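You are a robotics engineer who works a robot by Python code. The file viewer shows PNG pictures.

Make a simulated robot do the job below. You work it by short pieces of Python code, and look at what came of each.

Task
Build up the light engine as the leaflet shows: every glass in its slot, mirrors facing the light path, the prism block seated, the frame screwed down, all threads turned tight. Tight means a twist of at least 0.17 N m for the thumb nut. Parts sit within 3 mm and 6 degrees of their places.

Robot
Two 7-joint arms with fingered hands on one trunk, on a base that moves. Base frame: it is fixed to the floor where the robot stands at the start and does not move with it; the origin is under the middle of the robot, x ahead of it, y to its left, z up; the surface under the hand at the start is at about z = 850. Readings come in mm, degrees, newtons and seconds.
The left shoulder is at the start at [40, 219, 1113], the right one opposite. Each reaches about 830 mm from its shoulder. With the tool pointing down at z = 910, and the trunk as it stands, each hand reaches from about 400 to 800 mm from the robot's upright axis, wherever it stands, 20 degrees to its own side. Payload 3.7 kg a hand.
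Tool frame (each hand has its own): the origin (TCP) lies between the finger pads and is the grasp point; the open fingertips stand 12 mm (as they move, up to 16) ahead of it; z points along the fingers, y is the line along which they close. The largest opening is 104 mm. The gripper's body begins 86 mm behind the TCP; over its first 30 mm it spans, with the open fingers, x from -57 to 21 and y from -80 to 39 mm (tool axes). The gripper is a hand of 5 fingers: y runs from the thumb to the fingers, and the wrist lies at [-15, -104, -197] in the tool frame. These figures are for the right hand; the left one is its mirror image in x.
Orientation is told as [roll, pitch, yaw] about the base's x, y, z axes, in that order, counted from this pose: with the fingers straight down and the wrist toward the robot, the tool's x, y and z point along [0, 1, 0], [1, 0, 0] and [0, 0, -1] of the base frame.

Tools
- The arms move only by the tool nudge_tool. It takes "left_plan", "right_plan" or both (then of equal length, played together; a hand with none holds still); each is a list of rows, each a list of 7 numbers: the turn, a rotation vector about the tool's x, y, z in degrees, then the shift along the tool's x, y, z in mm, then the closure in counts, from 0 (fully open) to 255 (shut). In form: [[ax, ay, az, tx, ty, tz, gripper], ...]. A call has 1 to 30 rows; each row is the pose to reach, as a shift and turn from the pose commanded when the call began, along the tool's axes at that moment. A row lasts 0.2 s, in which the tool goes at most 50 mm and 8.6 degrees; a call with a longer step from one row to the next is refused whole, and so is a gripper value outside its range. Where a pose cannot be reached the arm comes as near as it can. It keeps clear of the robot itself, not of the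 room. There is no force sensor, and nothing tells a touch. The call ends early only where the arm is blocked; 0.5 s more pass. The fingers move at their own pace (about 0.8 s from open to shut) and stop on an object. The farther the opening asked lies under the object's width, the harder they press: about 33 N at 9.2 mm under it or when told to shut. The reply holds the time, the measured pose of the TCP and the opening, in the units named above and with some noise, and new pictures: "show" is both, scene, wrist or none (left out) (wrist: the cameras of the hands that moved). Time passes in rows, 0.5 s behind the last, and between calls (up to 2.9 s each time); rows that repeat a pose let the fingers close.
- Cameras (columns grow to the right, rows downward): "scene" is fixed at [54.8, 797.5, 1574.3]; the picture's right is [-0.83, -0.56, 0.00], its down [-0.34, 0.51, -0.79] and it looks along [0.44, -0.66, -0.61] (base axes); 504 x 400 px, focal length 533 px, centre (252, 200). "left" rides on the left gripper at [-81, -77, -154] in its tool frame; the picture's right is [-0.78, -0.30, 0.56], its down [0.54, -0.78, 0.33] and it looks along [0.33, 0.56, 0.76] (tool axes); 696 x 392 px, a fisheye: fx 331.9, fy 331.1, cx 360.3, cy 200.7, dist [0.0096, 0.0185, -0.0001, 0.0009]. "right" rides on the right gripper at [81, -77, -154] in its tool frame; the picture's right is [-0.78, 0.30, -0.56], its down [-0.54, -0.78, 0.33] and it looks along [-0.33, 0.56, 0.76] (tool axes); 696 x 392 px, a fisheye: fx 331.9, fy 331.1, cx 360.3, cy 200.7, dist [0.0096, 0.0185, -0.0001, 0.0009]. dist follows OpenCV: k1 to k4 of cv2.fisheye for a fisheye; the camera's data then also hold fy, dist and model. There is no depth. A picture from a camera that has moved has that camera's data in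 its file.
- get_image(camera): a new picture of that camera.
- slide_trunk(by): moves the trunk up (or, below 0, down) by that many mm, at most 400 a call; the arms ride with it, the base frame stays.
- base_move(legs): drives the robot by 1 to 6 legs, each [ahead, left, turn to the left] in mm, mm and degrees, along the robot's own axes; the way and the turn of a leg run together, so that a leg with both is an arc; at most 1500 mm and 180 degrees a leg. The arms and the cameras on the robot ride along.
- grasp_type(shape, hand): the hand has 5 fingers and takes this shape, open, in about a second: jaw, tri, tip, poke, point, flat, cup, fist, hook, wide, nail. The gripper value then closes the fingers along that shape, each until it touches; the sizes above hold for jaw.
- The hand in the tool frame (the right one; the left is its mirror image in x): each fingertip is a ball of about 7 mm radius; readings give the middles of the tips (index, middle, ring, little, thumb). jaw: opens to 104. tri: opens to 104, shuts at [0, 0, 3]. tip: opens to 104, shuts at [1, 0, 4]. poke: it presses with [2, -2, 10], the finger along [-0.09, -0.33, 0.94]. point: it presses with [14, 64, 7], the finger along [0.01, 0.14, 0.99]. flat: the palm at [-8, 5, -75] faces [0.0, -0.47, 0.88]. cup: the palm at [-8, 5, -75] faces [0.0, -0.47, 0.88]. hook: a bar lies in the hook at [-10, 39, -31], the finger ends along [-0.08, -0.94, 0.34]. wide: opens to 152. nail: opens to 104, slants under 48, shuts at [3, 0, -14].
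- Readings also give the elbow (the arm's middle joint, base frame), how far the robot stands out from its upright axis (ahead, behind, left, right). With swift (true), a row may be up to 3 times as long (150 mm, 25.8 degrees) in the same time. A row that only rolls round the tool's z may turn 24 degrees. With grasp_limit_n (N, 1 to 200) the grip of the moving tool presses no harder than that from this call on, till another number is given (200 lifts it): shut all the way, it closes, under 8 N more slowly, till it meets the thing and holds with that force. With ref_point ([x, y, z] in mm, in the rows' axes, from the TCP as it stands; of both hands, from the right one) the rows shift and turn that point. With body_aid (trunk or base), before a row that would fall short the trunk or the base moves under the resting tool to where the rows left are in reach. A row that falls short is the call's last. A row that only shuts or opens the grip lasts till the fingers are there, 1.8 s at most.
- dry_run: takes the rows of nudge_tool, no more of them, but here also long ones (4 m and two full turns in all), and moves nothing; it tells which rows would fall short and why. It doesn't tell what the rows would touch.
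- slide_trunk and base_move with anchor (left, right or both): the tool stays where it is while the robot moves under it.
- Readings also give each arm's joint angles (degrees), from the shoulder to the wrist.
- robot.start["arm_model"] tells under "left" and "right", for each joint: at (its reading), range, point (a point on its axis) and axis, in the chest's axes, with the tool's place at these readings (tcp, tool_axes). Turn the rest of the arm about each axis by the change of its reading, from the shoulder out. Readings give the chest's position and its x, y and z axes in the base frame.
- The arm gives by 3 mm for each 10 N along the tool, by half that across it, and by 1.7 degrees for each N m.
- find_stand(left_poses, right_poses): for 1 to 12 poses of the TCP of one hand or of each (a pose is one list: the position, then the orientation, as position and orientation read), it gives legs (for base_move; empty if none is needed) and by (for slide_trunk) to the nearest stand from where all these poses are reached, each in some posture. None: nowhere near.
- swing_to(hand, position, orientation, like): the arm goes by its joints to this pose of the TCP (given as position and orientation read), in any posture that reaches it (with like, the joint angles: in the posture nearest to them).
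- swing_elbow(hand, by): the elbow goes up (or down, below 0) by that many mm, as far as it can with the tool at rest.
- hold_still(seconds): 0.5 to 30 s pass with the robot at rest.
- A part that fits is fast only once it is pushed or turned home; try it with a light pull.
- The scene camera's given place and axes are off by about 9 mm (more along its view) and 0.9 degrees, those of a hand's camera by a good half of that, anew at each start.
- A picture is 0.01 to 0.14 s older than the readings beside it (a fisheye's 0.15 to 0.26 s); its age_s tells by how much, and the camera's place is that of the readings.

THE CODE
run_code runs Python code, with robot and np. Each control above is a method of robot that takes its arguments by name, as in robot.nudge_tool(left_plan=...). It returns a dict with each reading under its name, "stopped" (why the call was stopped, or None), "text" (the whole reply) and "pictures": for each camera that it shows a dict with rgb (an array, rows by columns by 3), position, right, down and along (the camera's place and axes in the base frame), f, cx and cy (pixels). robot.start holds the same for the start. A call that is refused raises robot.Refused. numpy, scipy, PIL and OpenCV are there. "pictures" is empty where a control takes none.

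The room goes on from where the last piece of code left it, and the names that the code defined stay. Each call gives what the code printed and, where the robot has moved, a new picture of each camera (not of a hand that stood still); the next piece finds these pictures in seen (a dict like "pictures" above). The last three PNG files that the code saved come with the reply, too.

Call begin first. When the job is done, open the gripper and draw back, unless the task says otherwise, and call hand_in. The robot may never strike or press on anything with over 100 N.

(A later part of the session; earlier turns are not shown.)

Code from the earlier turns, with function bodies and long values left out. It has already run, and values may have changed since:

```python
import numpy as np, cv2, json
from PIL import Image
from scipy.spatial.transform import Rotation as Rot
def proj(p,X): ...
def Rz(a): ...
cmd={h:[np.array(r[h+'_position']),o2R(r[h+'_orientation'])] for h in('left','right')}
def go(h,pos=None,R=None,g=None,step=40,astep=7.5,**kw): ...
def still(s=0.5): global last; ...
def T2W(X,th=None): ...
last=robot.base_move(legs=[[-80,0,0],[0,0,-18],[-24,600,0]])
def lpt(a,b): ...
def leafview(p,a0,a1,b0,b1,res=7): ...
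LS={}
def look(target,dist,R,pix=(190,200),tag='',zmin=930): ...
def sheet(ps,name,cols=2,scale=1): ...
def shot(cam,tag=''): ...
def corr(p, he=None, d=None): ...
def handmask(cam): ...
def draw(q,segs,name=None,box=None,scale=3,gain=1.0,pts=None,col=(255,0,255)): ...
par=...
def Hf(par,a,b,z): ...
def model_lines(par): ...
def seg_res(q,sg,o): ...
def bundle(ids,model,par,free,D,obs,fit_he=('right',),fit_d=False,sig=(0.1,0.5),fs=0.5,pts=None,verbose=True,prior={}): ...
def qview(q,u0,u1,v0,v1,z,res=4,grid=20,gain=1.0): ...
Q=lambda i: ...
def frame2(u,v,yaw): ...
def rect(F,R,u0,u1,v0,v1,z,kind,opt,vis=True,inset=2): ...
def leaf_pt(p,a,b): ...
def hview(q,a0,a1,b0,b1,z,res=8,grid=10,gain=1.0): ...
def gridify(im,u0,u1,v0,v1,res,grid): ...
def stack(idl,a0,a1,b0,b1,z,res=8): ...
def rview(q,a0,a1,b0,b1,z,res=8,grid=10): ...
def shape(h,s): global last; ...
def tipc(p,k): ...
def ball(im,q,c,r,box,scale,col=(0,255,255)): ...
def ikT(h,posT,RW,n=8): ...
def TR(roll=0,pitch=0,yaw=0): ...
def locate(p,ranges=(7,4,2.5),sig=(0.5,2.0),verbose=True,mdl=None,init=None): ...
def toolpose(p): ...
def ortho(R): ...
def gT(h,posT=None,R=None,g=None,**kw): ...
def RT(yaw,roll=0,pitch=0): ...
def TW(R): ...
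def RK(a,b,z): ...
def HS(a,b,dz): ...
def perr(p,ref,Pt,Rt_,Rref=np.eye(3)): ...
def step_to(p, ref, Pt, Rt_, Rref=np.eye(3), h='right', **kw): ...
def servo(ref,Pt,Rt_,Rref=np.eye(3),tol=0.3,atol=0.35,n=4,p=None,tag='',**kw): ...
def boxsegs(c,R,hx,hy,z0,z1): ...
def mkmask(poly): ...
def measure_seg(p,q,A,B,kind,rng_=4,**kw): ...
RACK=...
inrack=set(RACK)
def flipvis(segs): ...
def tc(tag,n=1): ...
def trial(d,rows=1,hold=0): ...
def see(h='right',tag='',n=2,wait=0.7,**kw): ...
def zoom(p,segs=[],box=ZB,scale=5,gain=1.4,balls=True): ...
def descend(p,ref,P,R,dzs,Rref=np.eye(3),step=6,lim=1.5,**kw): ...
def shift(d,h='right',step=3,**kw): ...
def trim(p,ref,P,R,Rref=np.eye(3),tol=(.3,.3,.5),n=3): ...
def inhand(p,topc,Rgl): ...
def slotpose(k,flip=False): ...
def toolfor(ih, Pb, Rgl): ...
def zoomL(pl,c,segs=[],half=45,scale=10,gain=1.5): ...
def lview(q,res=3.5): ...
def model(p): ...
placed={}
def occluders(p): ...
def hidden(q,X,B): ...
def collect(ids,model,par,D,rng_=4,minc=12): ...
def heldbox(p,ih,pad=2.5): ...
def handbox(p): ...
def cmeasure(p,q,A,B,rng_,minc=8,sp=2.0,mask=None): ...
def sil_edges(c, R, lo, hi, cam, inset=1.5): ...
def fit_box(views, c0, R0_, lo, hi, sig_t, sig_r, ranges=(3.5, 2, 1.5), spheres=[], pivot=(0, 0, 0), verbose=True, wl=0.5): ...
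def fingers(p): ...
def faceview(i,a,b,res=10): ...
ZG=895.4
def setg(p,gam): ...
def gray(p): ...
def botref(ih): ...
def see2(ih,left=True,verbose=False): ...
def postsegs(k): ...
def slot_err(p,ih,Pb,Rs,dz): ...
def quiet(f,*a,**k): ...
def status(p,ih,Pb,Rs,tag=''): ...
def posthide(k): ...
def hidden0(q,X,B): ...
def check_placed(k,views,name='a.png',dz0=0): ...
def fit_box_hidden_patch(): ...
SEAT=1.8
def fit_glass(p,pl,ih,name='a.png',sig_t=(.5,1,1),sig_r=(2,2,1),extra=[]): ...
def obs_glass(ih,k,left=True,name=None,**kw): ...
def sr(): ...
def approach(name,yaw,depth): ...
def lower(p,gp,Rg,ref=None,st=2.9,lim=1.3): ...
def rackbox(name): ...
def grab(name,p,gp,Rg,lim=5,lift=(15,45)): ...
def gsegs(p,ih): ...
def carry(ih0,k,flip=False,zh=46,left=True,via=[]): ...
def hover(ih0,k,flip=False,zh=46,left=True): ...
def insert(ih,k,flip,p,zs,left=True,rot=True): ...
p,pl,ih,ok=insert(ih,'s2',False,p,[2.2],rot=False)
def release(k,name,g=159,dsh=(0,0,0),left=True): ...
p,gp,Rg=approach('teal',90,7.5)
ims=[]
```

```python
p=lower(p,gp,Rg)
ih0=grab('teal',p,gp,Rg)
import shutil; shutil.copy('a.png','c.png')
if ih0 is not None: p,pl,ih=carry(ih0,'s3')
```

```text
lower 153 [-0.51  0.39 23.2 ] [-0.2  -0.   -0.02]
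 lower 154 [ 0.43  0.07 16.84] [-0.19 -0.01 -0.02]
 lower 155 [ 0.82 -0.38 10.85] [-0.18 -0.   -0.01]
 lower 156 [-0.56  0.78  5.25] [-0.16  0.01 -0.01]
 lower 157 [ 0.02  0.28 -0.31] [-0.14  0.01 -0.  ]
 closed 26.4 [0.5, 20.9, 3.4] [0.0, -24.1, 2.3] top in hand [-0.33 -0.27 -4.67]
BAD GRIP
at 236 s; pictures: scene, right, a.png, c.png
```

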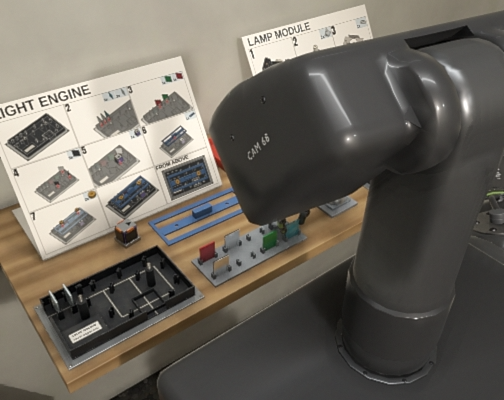

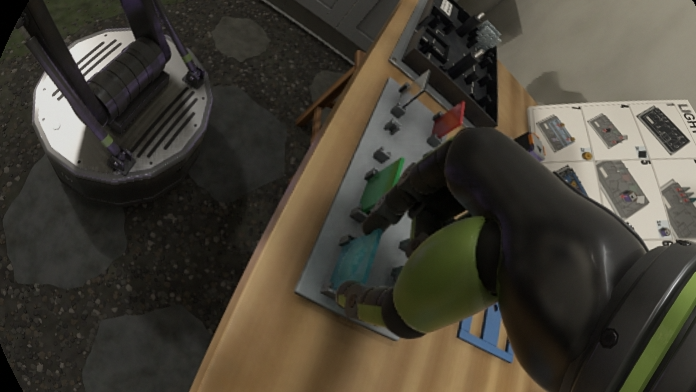

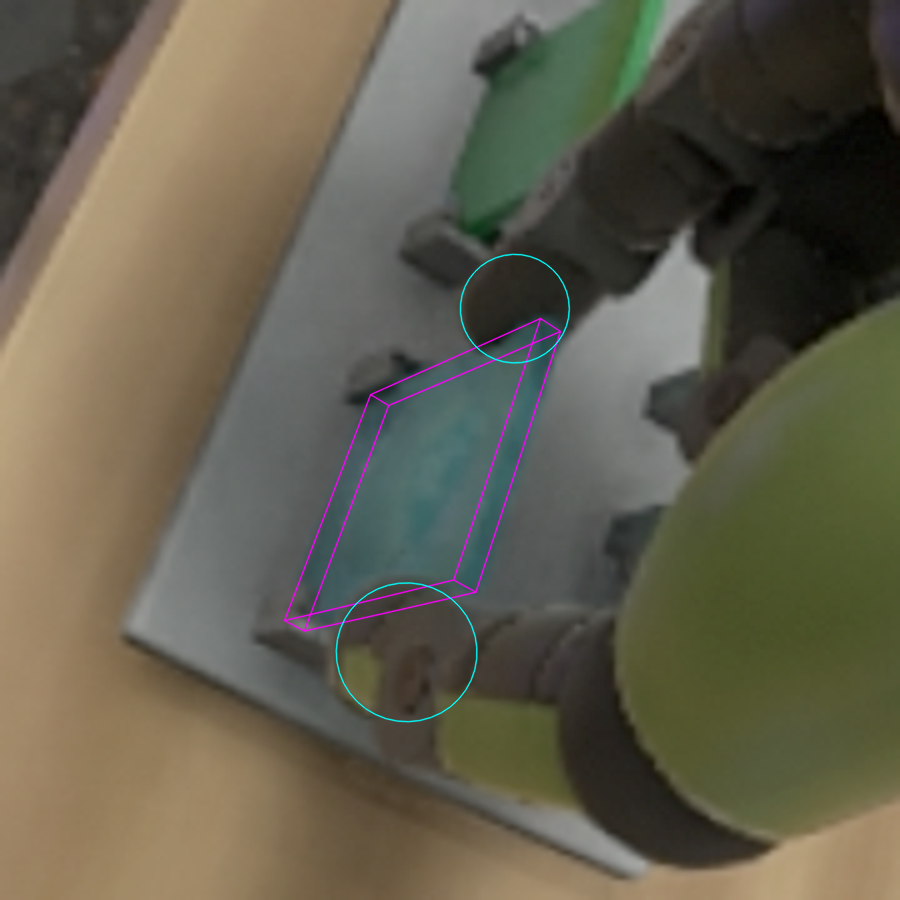

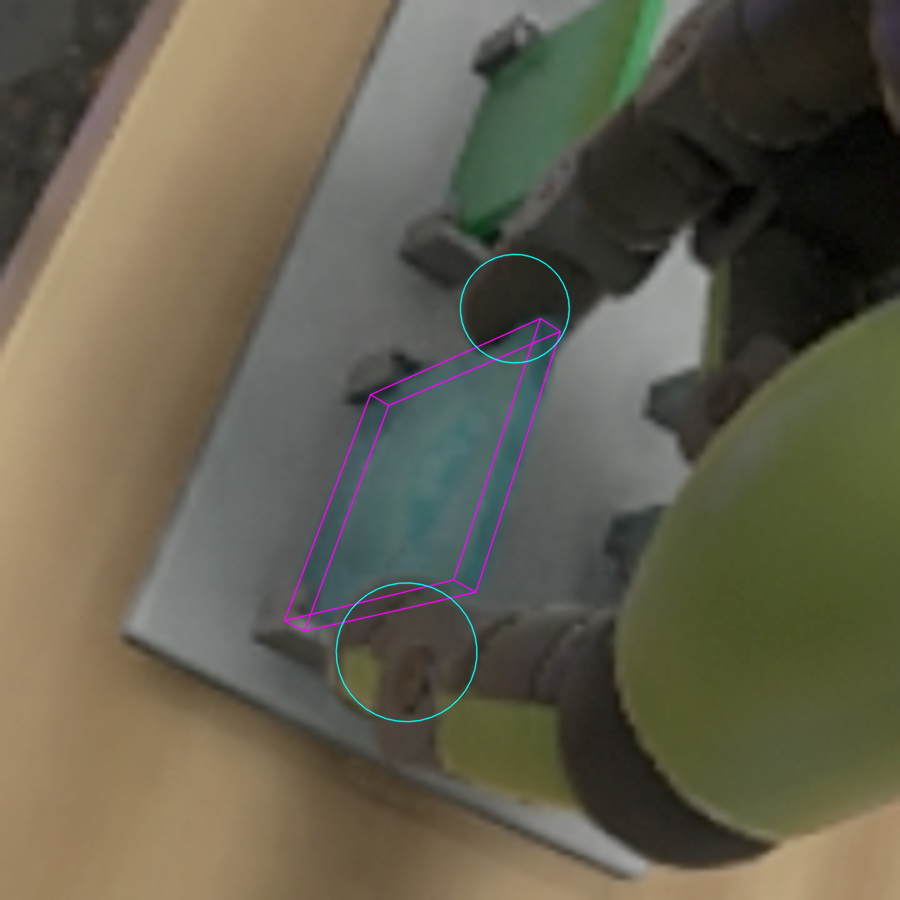

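```python
def grab(name,p,gp,Rg,lim=5,lift=(15,45),close=True):
    if close: go('right',g=255,grasp_limit_n=lim,verbose=False)
    p=sr(); a,b=RACK[name]; ih0=inhand(p,RK(a,b,ZG),Rz(par['ryaw'])); print(' closed',p['open'],p['tips'][0],p['tips'][4],'top in hand',ih0[0].round(2))
    if p['tips'][0][1]-p['tips'][4][1]<41: print('BAD GRIP'); Image.fromarray(zoom(p,rackbox(name))).save('a.png'); return None
    inrack.discard(name); pc=p
    for k in range(int(lift[0]/3)): shift([0,0,3])
    shift([0,0,lift[1]],step=10); p,_=see2(ih0,False)
    sheet([zoom(pc,rackbox(name),balls=False),zoom(p,gsegs(p,ih0),balls=False)],'c.png')
    if p['tips'][0][1]-p['tips'][4][1]<41: print('LOST?'); return None
    return ih0
ih0=grab('teal',p,gp,Rg,close=False)
if ih0 is not None: p,pl,ih=carry(ih0,'s3')
```

```text
closed 26.4 [0.5, 20.9, 3.4] [0.0, -24.1, 2.3] top in hand [-0.3  -0.23 -4.72]
tool [477.5 626.1 973.8] [0.  0.1 0. ]
right t 246.7 pos [653.2 443.8 974.6] ori [0.1, -0.1, -18.4] open 26.4 err [1.  2.6 0.8] [ 0.  -0.2  0.1]
[84.0, 5.0, -87.5, 74.7, 48.3, -78.2, 73.9]
high 162 bottom xyz [ 1.91 -1.22 46.96] ang [-1.   0.8 -0.2] | top in hand [-0.5 -0.3 -5.2] open 26.4 [0.5, 20.9, 3.4] [0.1, -22.8, 3.3]
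low 164 bottom xyz [-0.34  0.28 27.86] ang [0.4 0.6 0. ] | top in hand [-0.6 -0.6 -5.3] open 26.4 [0.5, 20.9, 3.4] [0.1, -22.8, 3.3]
at 252 s; pictures: scene, right, c.png, b.png, a.png
```

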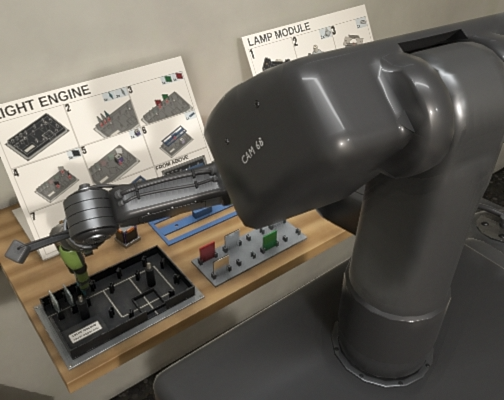

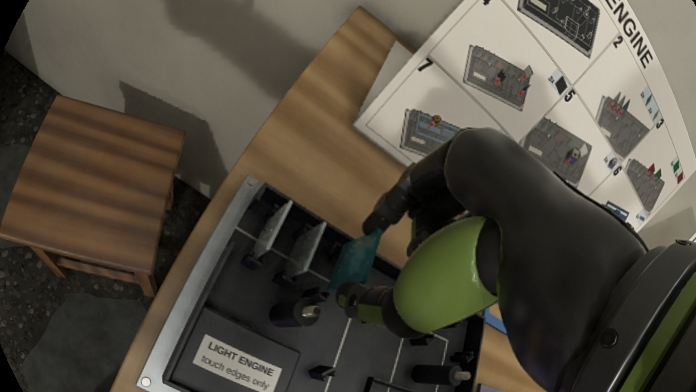

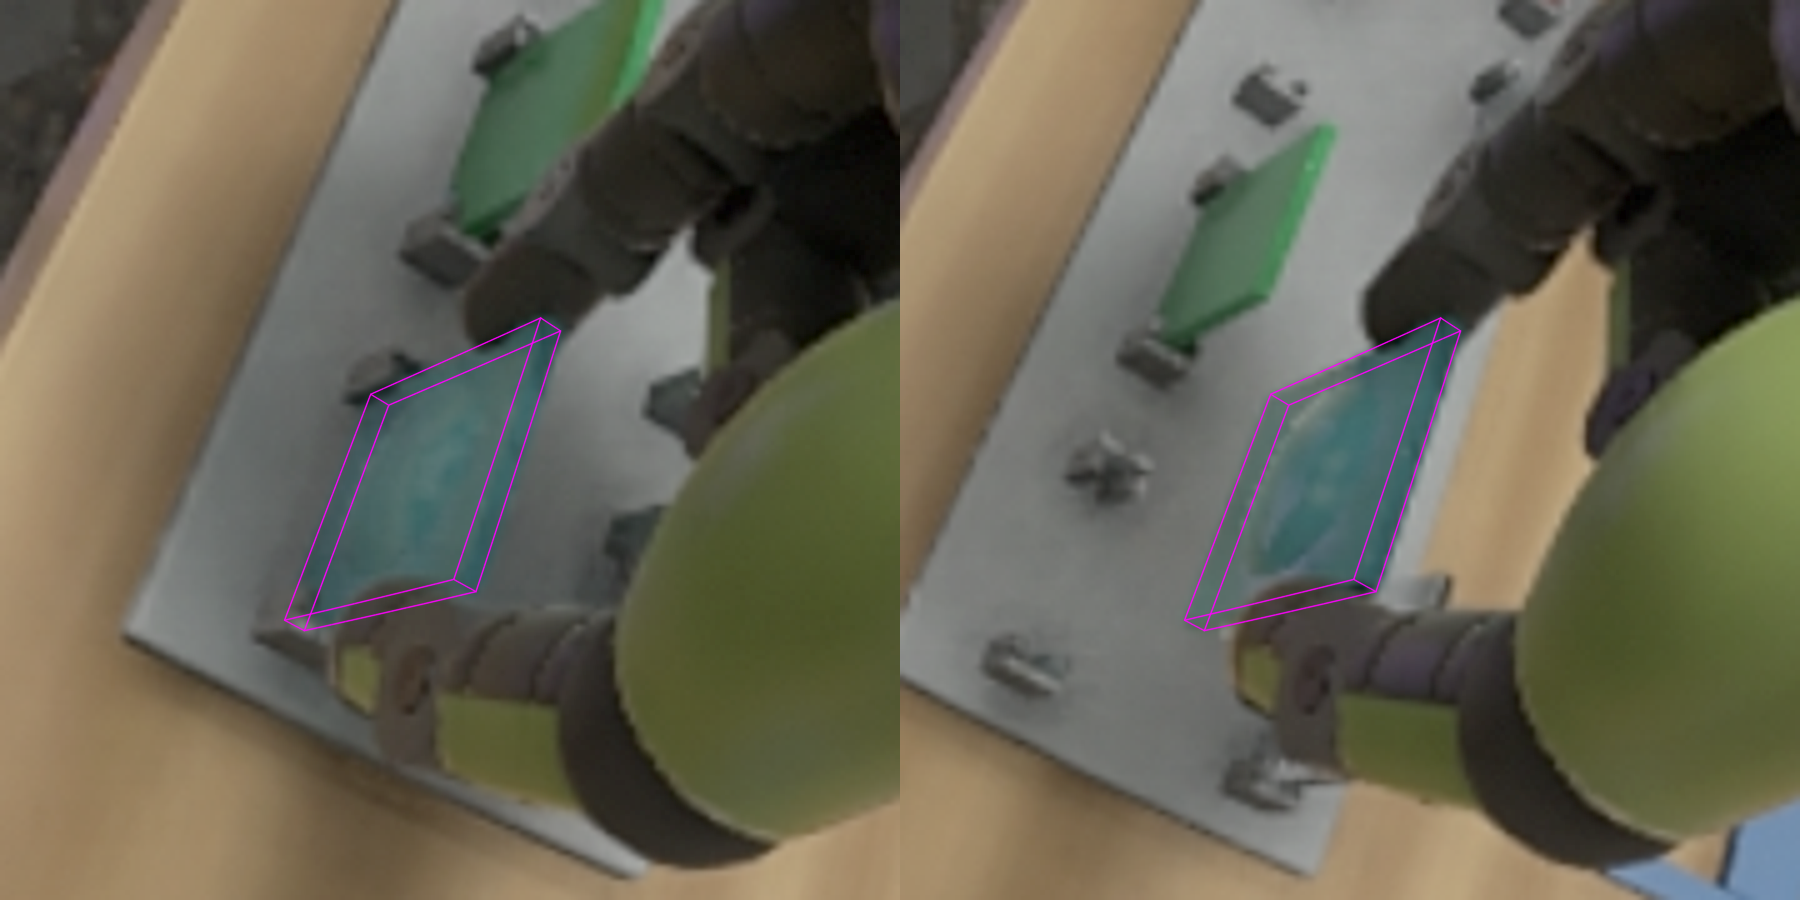

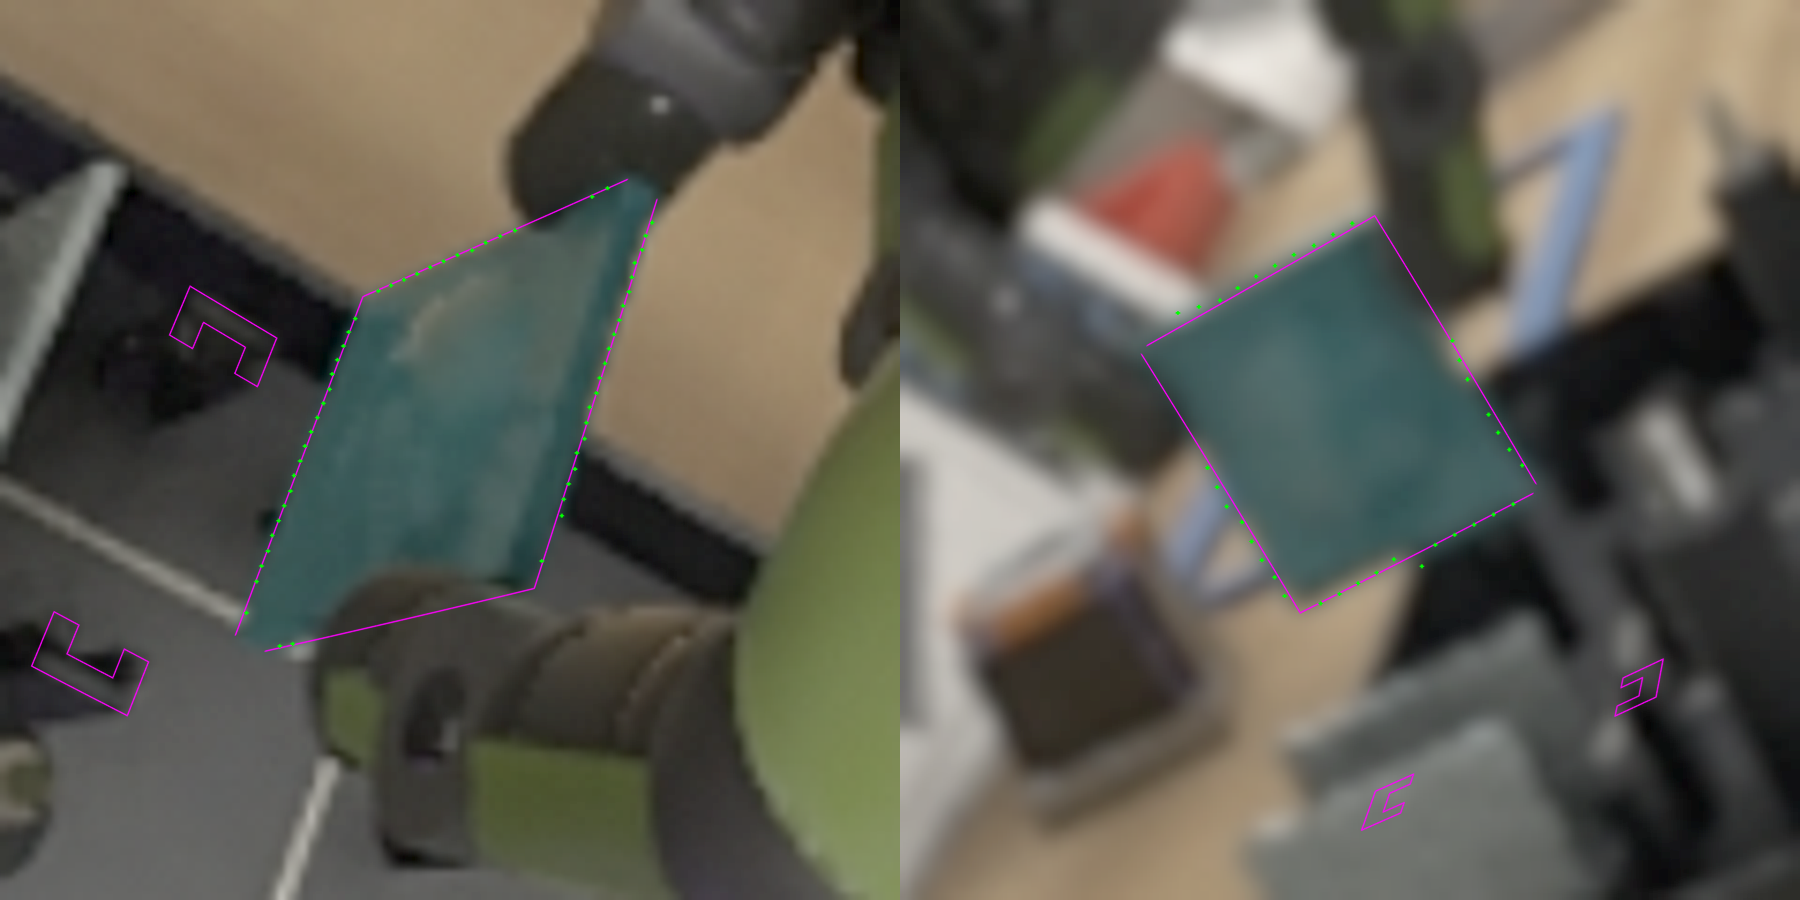

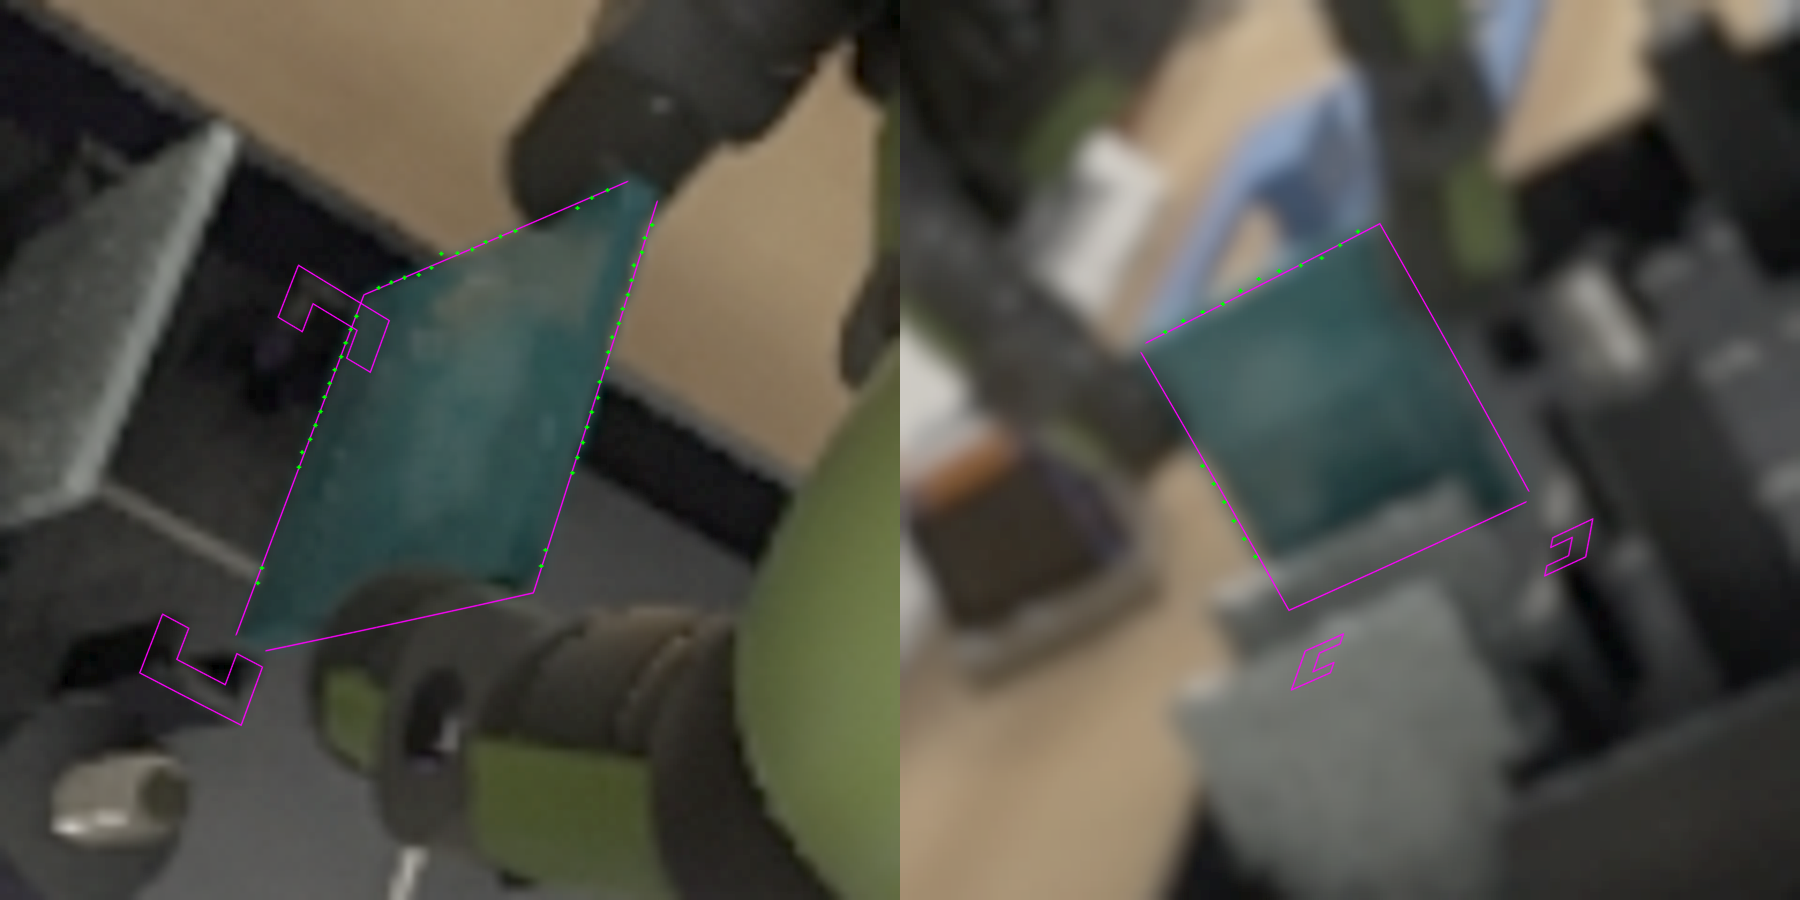

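```python
p,pl,ih,ok=insert(ih,'s3',False,p,[23,21,18.5,16,11,6,2.2])
shutil.copy('a.png','b.png')
if ok: p=release('s3','teal',160,(0.5,0,0))
```

```text
z23 166 bottom xyz [ 0.59  1.   22.68] ang [ 0.4  0.6 -0.2] | top in hand [-0.5 -0.6 -5.3] open 26.4 [0.5, 20.9, 3.4] [0.1, -22.8, 3.3]
z21 168 bottom xyz [-0.94 -0.16 20.34] ang [0.4 0.6 0.1] | top in hand [-0.5 -0.7 -5.3] open 26.4 [0.5, 20.9, 3.4] [0.1, -22.8, 3.3]
z18.5 170 bottom xyz [ 0.48 -0.63 20.01] ang [ 0.4  0.6 -0.1] | top in hand [-0.5 -0.6 -5.4] open 26.4 [0.5, 20.9, 3.4] [0.1, -22.8, 3.3]
z18.5 172 bottom xyz [-0.14 -0.3  18.9 ] ang [ 0.2  0.8 -0.1] | top in hand [-0.5 -0.5 -5.6] open 26.4 [0.5, 20.9, 3.4] [0.1, -22.8, 3.3]
z16 174 bottom xyz [-0.21 -0.08 16.37] ang [-0.   0.5 -0. ] | top in hand [-0.4 -0.7 -5.5] open 26.4 [0.5, 20.9, 3.4] [-0.8, -24.1, 3.4]
z11 176 bottom xyz [-0.02  0.36 10.97] ang [ 0.2  1.1 -0.1] | top in hand [-0.7 -0.5 -5.3] open 26.2 [0.5, 20.9, 3.4] [-0.8, -24.1, 3.4]
z6 178 bottom xyz [-0.34 -0.09  5.56] ang [-0.8  1.1  0.6] | top in hand [-0.7 -0.6 -5.5] open 25.7 [-0.3, 21.0, 4.8] [-0.9, -23.4, 2.9]
z2.2 180 bottom xyz [-0.32  0.11  1.77] ang [-0.5  0.9  0.3] | top in hand [-0.4 -0.5 -5.1] open 26.1 [-0.3, 21.0, 4.8] [1.3, -23.1, 2.6]
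 open 38.1 [0.2, 26.2, 3.7] [0.3, -27.5, 2.7]
box d rot [-0.   -1.95 -0.28] t [0.13 0.1  1.34] sd [0.8  0.44 0.44 0.28 0.29 0.67] n 50 med 0.14
s3 top [-0.55  0.11 41.13] bottom [0.75 0.1  3.15]
at 271 s; pictures: scene, right, b.png, a.png
```

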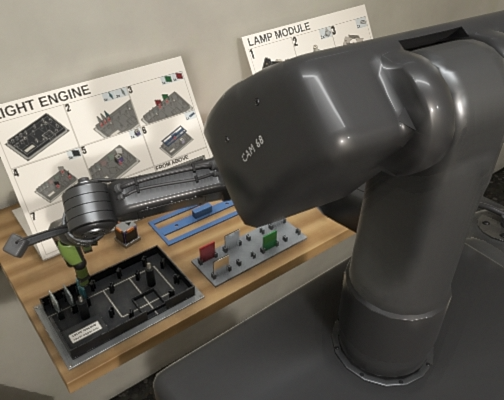

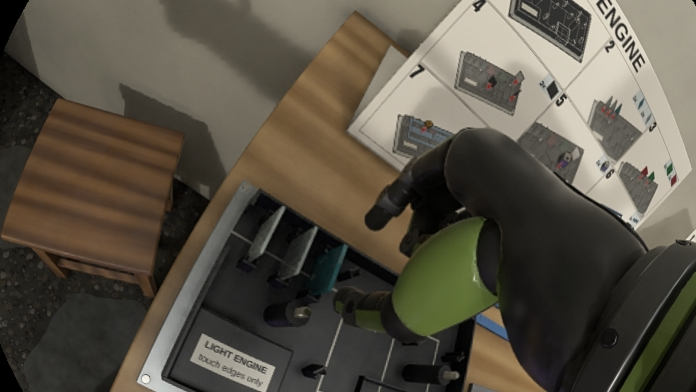

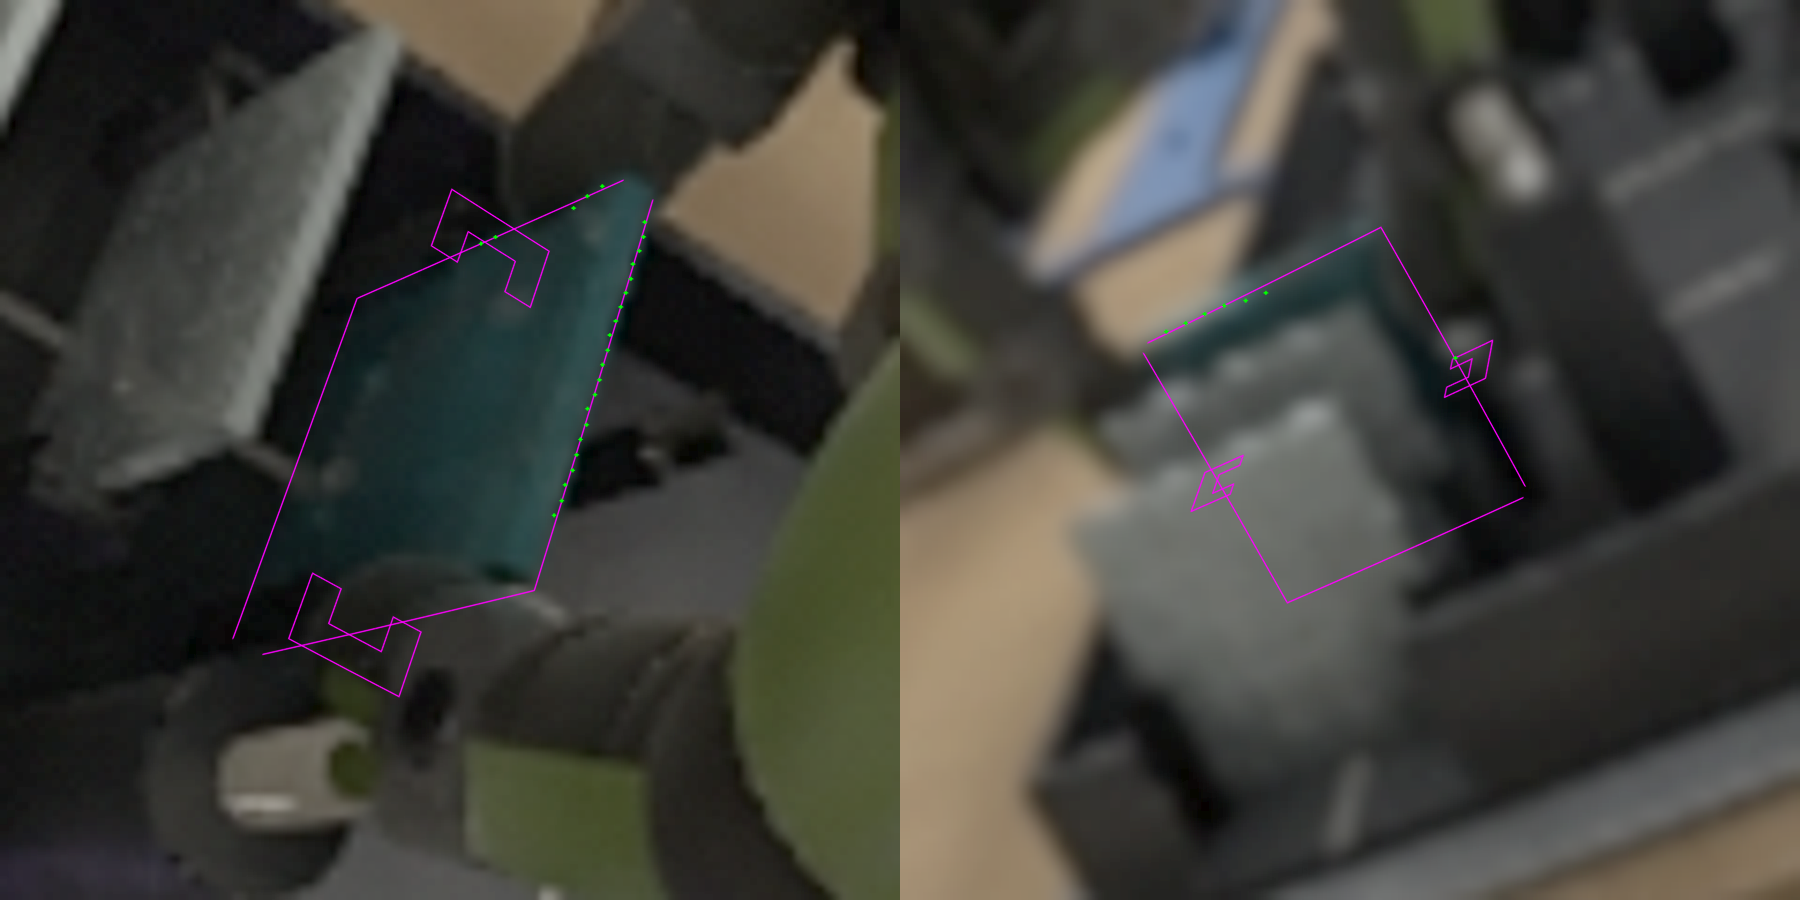

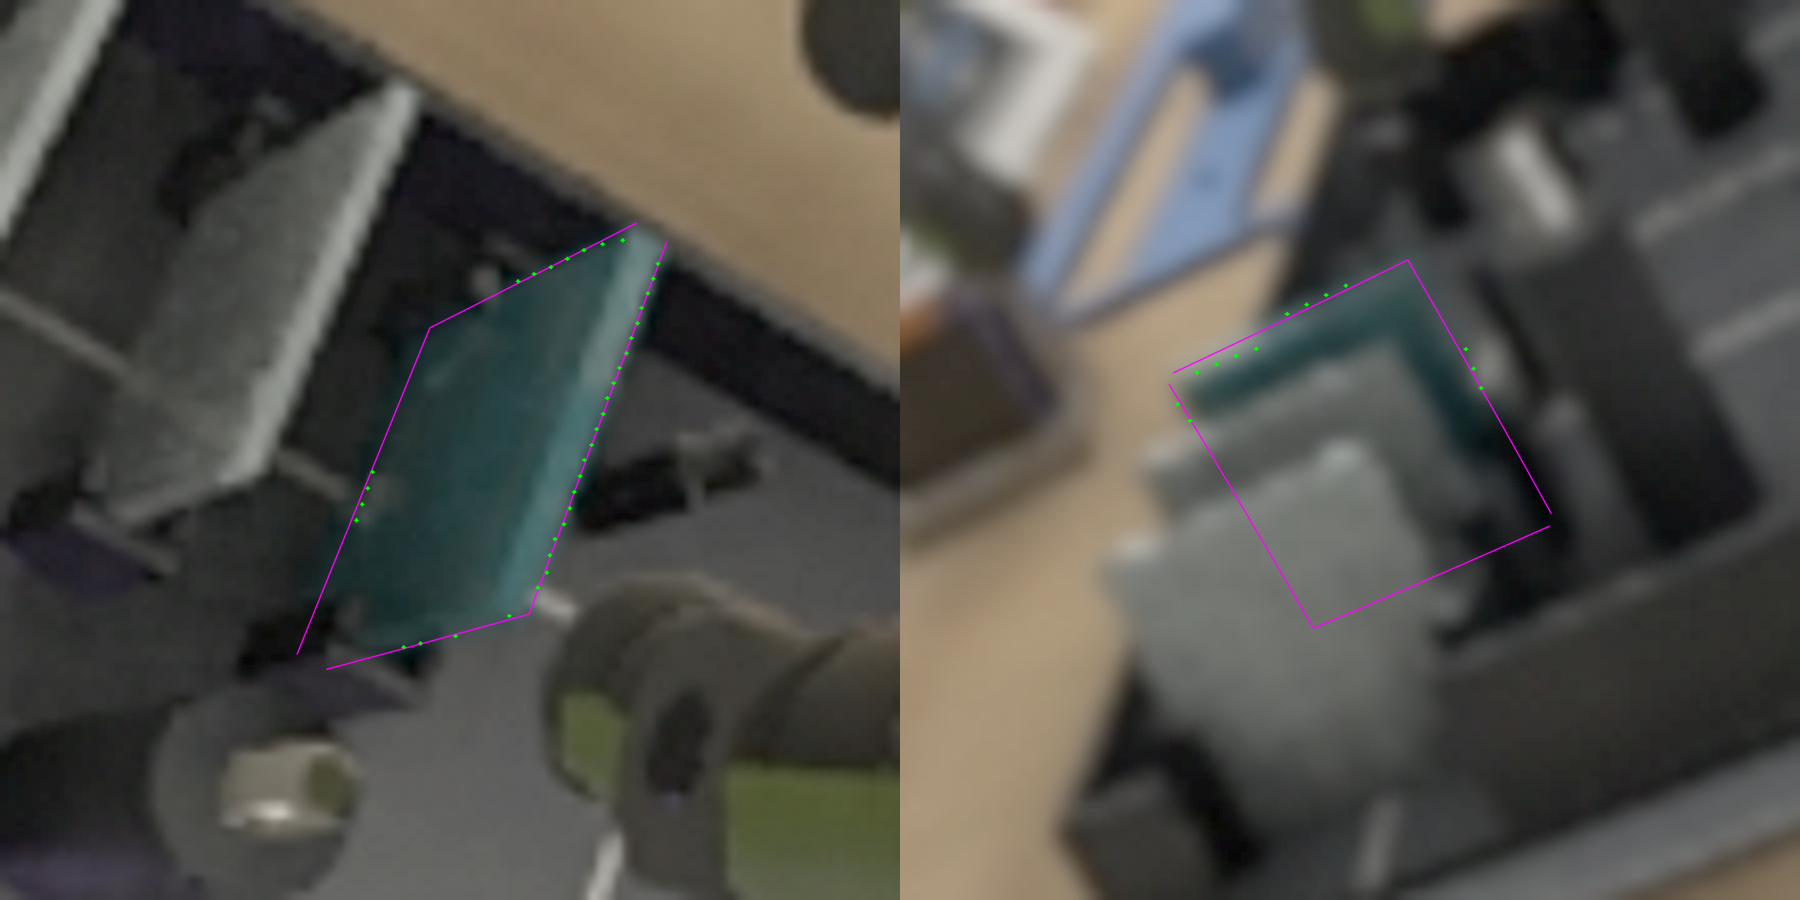

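```python
shift([0,0,35],step=12)
p,gp,Rg=approach('red',90,7.5)
gT('left',[470,770,1015])
p=lower(p,gp,Rg)
ih0=grab('red',p,gp,Rg)
if ih0 is not None: p,pl,ih=carry(ih0,'red')
```

```text
right t 276.0 pos [535.  234.4 972.2] ori [0.0, 0.0, 71.3] open 38.1 err [ 0.1  0.3 -0.7] [ 0.   0.  -0.2]
[77.5, 41.6, -74.8, 73.7, 111.2, -74.7, -61.8]
 hover [-0.7  -0.52 -0.25] [0.   0.08 0.21] 38.1 [0.2, 26.2, 3.7] [0.3, -27.5, 2.7]
left t 280.2 pos [ 690.8  580.2 1015.3] ori [0.0, -59.8, -88.9] open 103.7 err [-0.1  0.2  0.3] [ 0.2  0.  -0.3]
 lower 186 [ 0.2  -1.23 17.28] [0.   0.08 0.21]
 lower 187 [ 0.55  0.19 11.82] [0.01 0.09 0.21]
 lower 188 [-0.02  0.38  6.  ] [0.01 0.09 0.21]
 lower 189 [-0.23  0.22  0.25] [0.01 0.09 0.21]
 closed 29.8 [0.2, 22.0, 4.3] [-1.0, -22.8, 3.8] top in hand [-0.61 -0.21 -4.05]
tool [477.  590.4 974.4] [ 0.1 -0.  45.2]
right t 297.9 pos [640.2 406.1 974. ] ori [0.1, -0.1, 26.5] open 31.0 err [-0.1 -1.4 -0.4] [ 0.1 -0.1 -0.2]
[86.3, 19.3, -90.2, 77.6, 76.1, -51.8, 17.9]
high 193 bottom xyz [-0.44  0.74 47.37] ang [-1.4  1.1  0.4] | top in hand [-1.   0.6 -4.7] open 31.0 [0.1, 22.2, 3.8] [0.1, -23.1, 3.5]
low 195 bottom xyz [-0.28 -1.07 25.92] ang [0.9 0.2 0.5] | top in hand [-0.9  0.3 -4.6] open 29.7 [0.1, 22.2, 3.8] [0.1, -23.1, 3.5]
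at 303 s; pictures: scene, right, left, c.png, b.png, a.png
```

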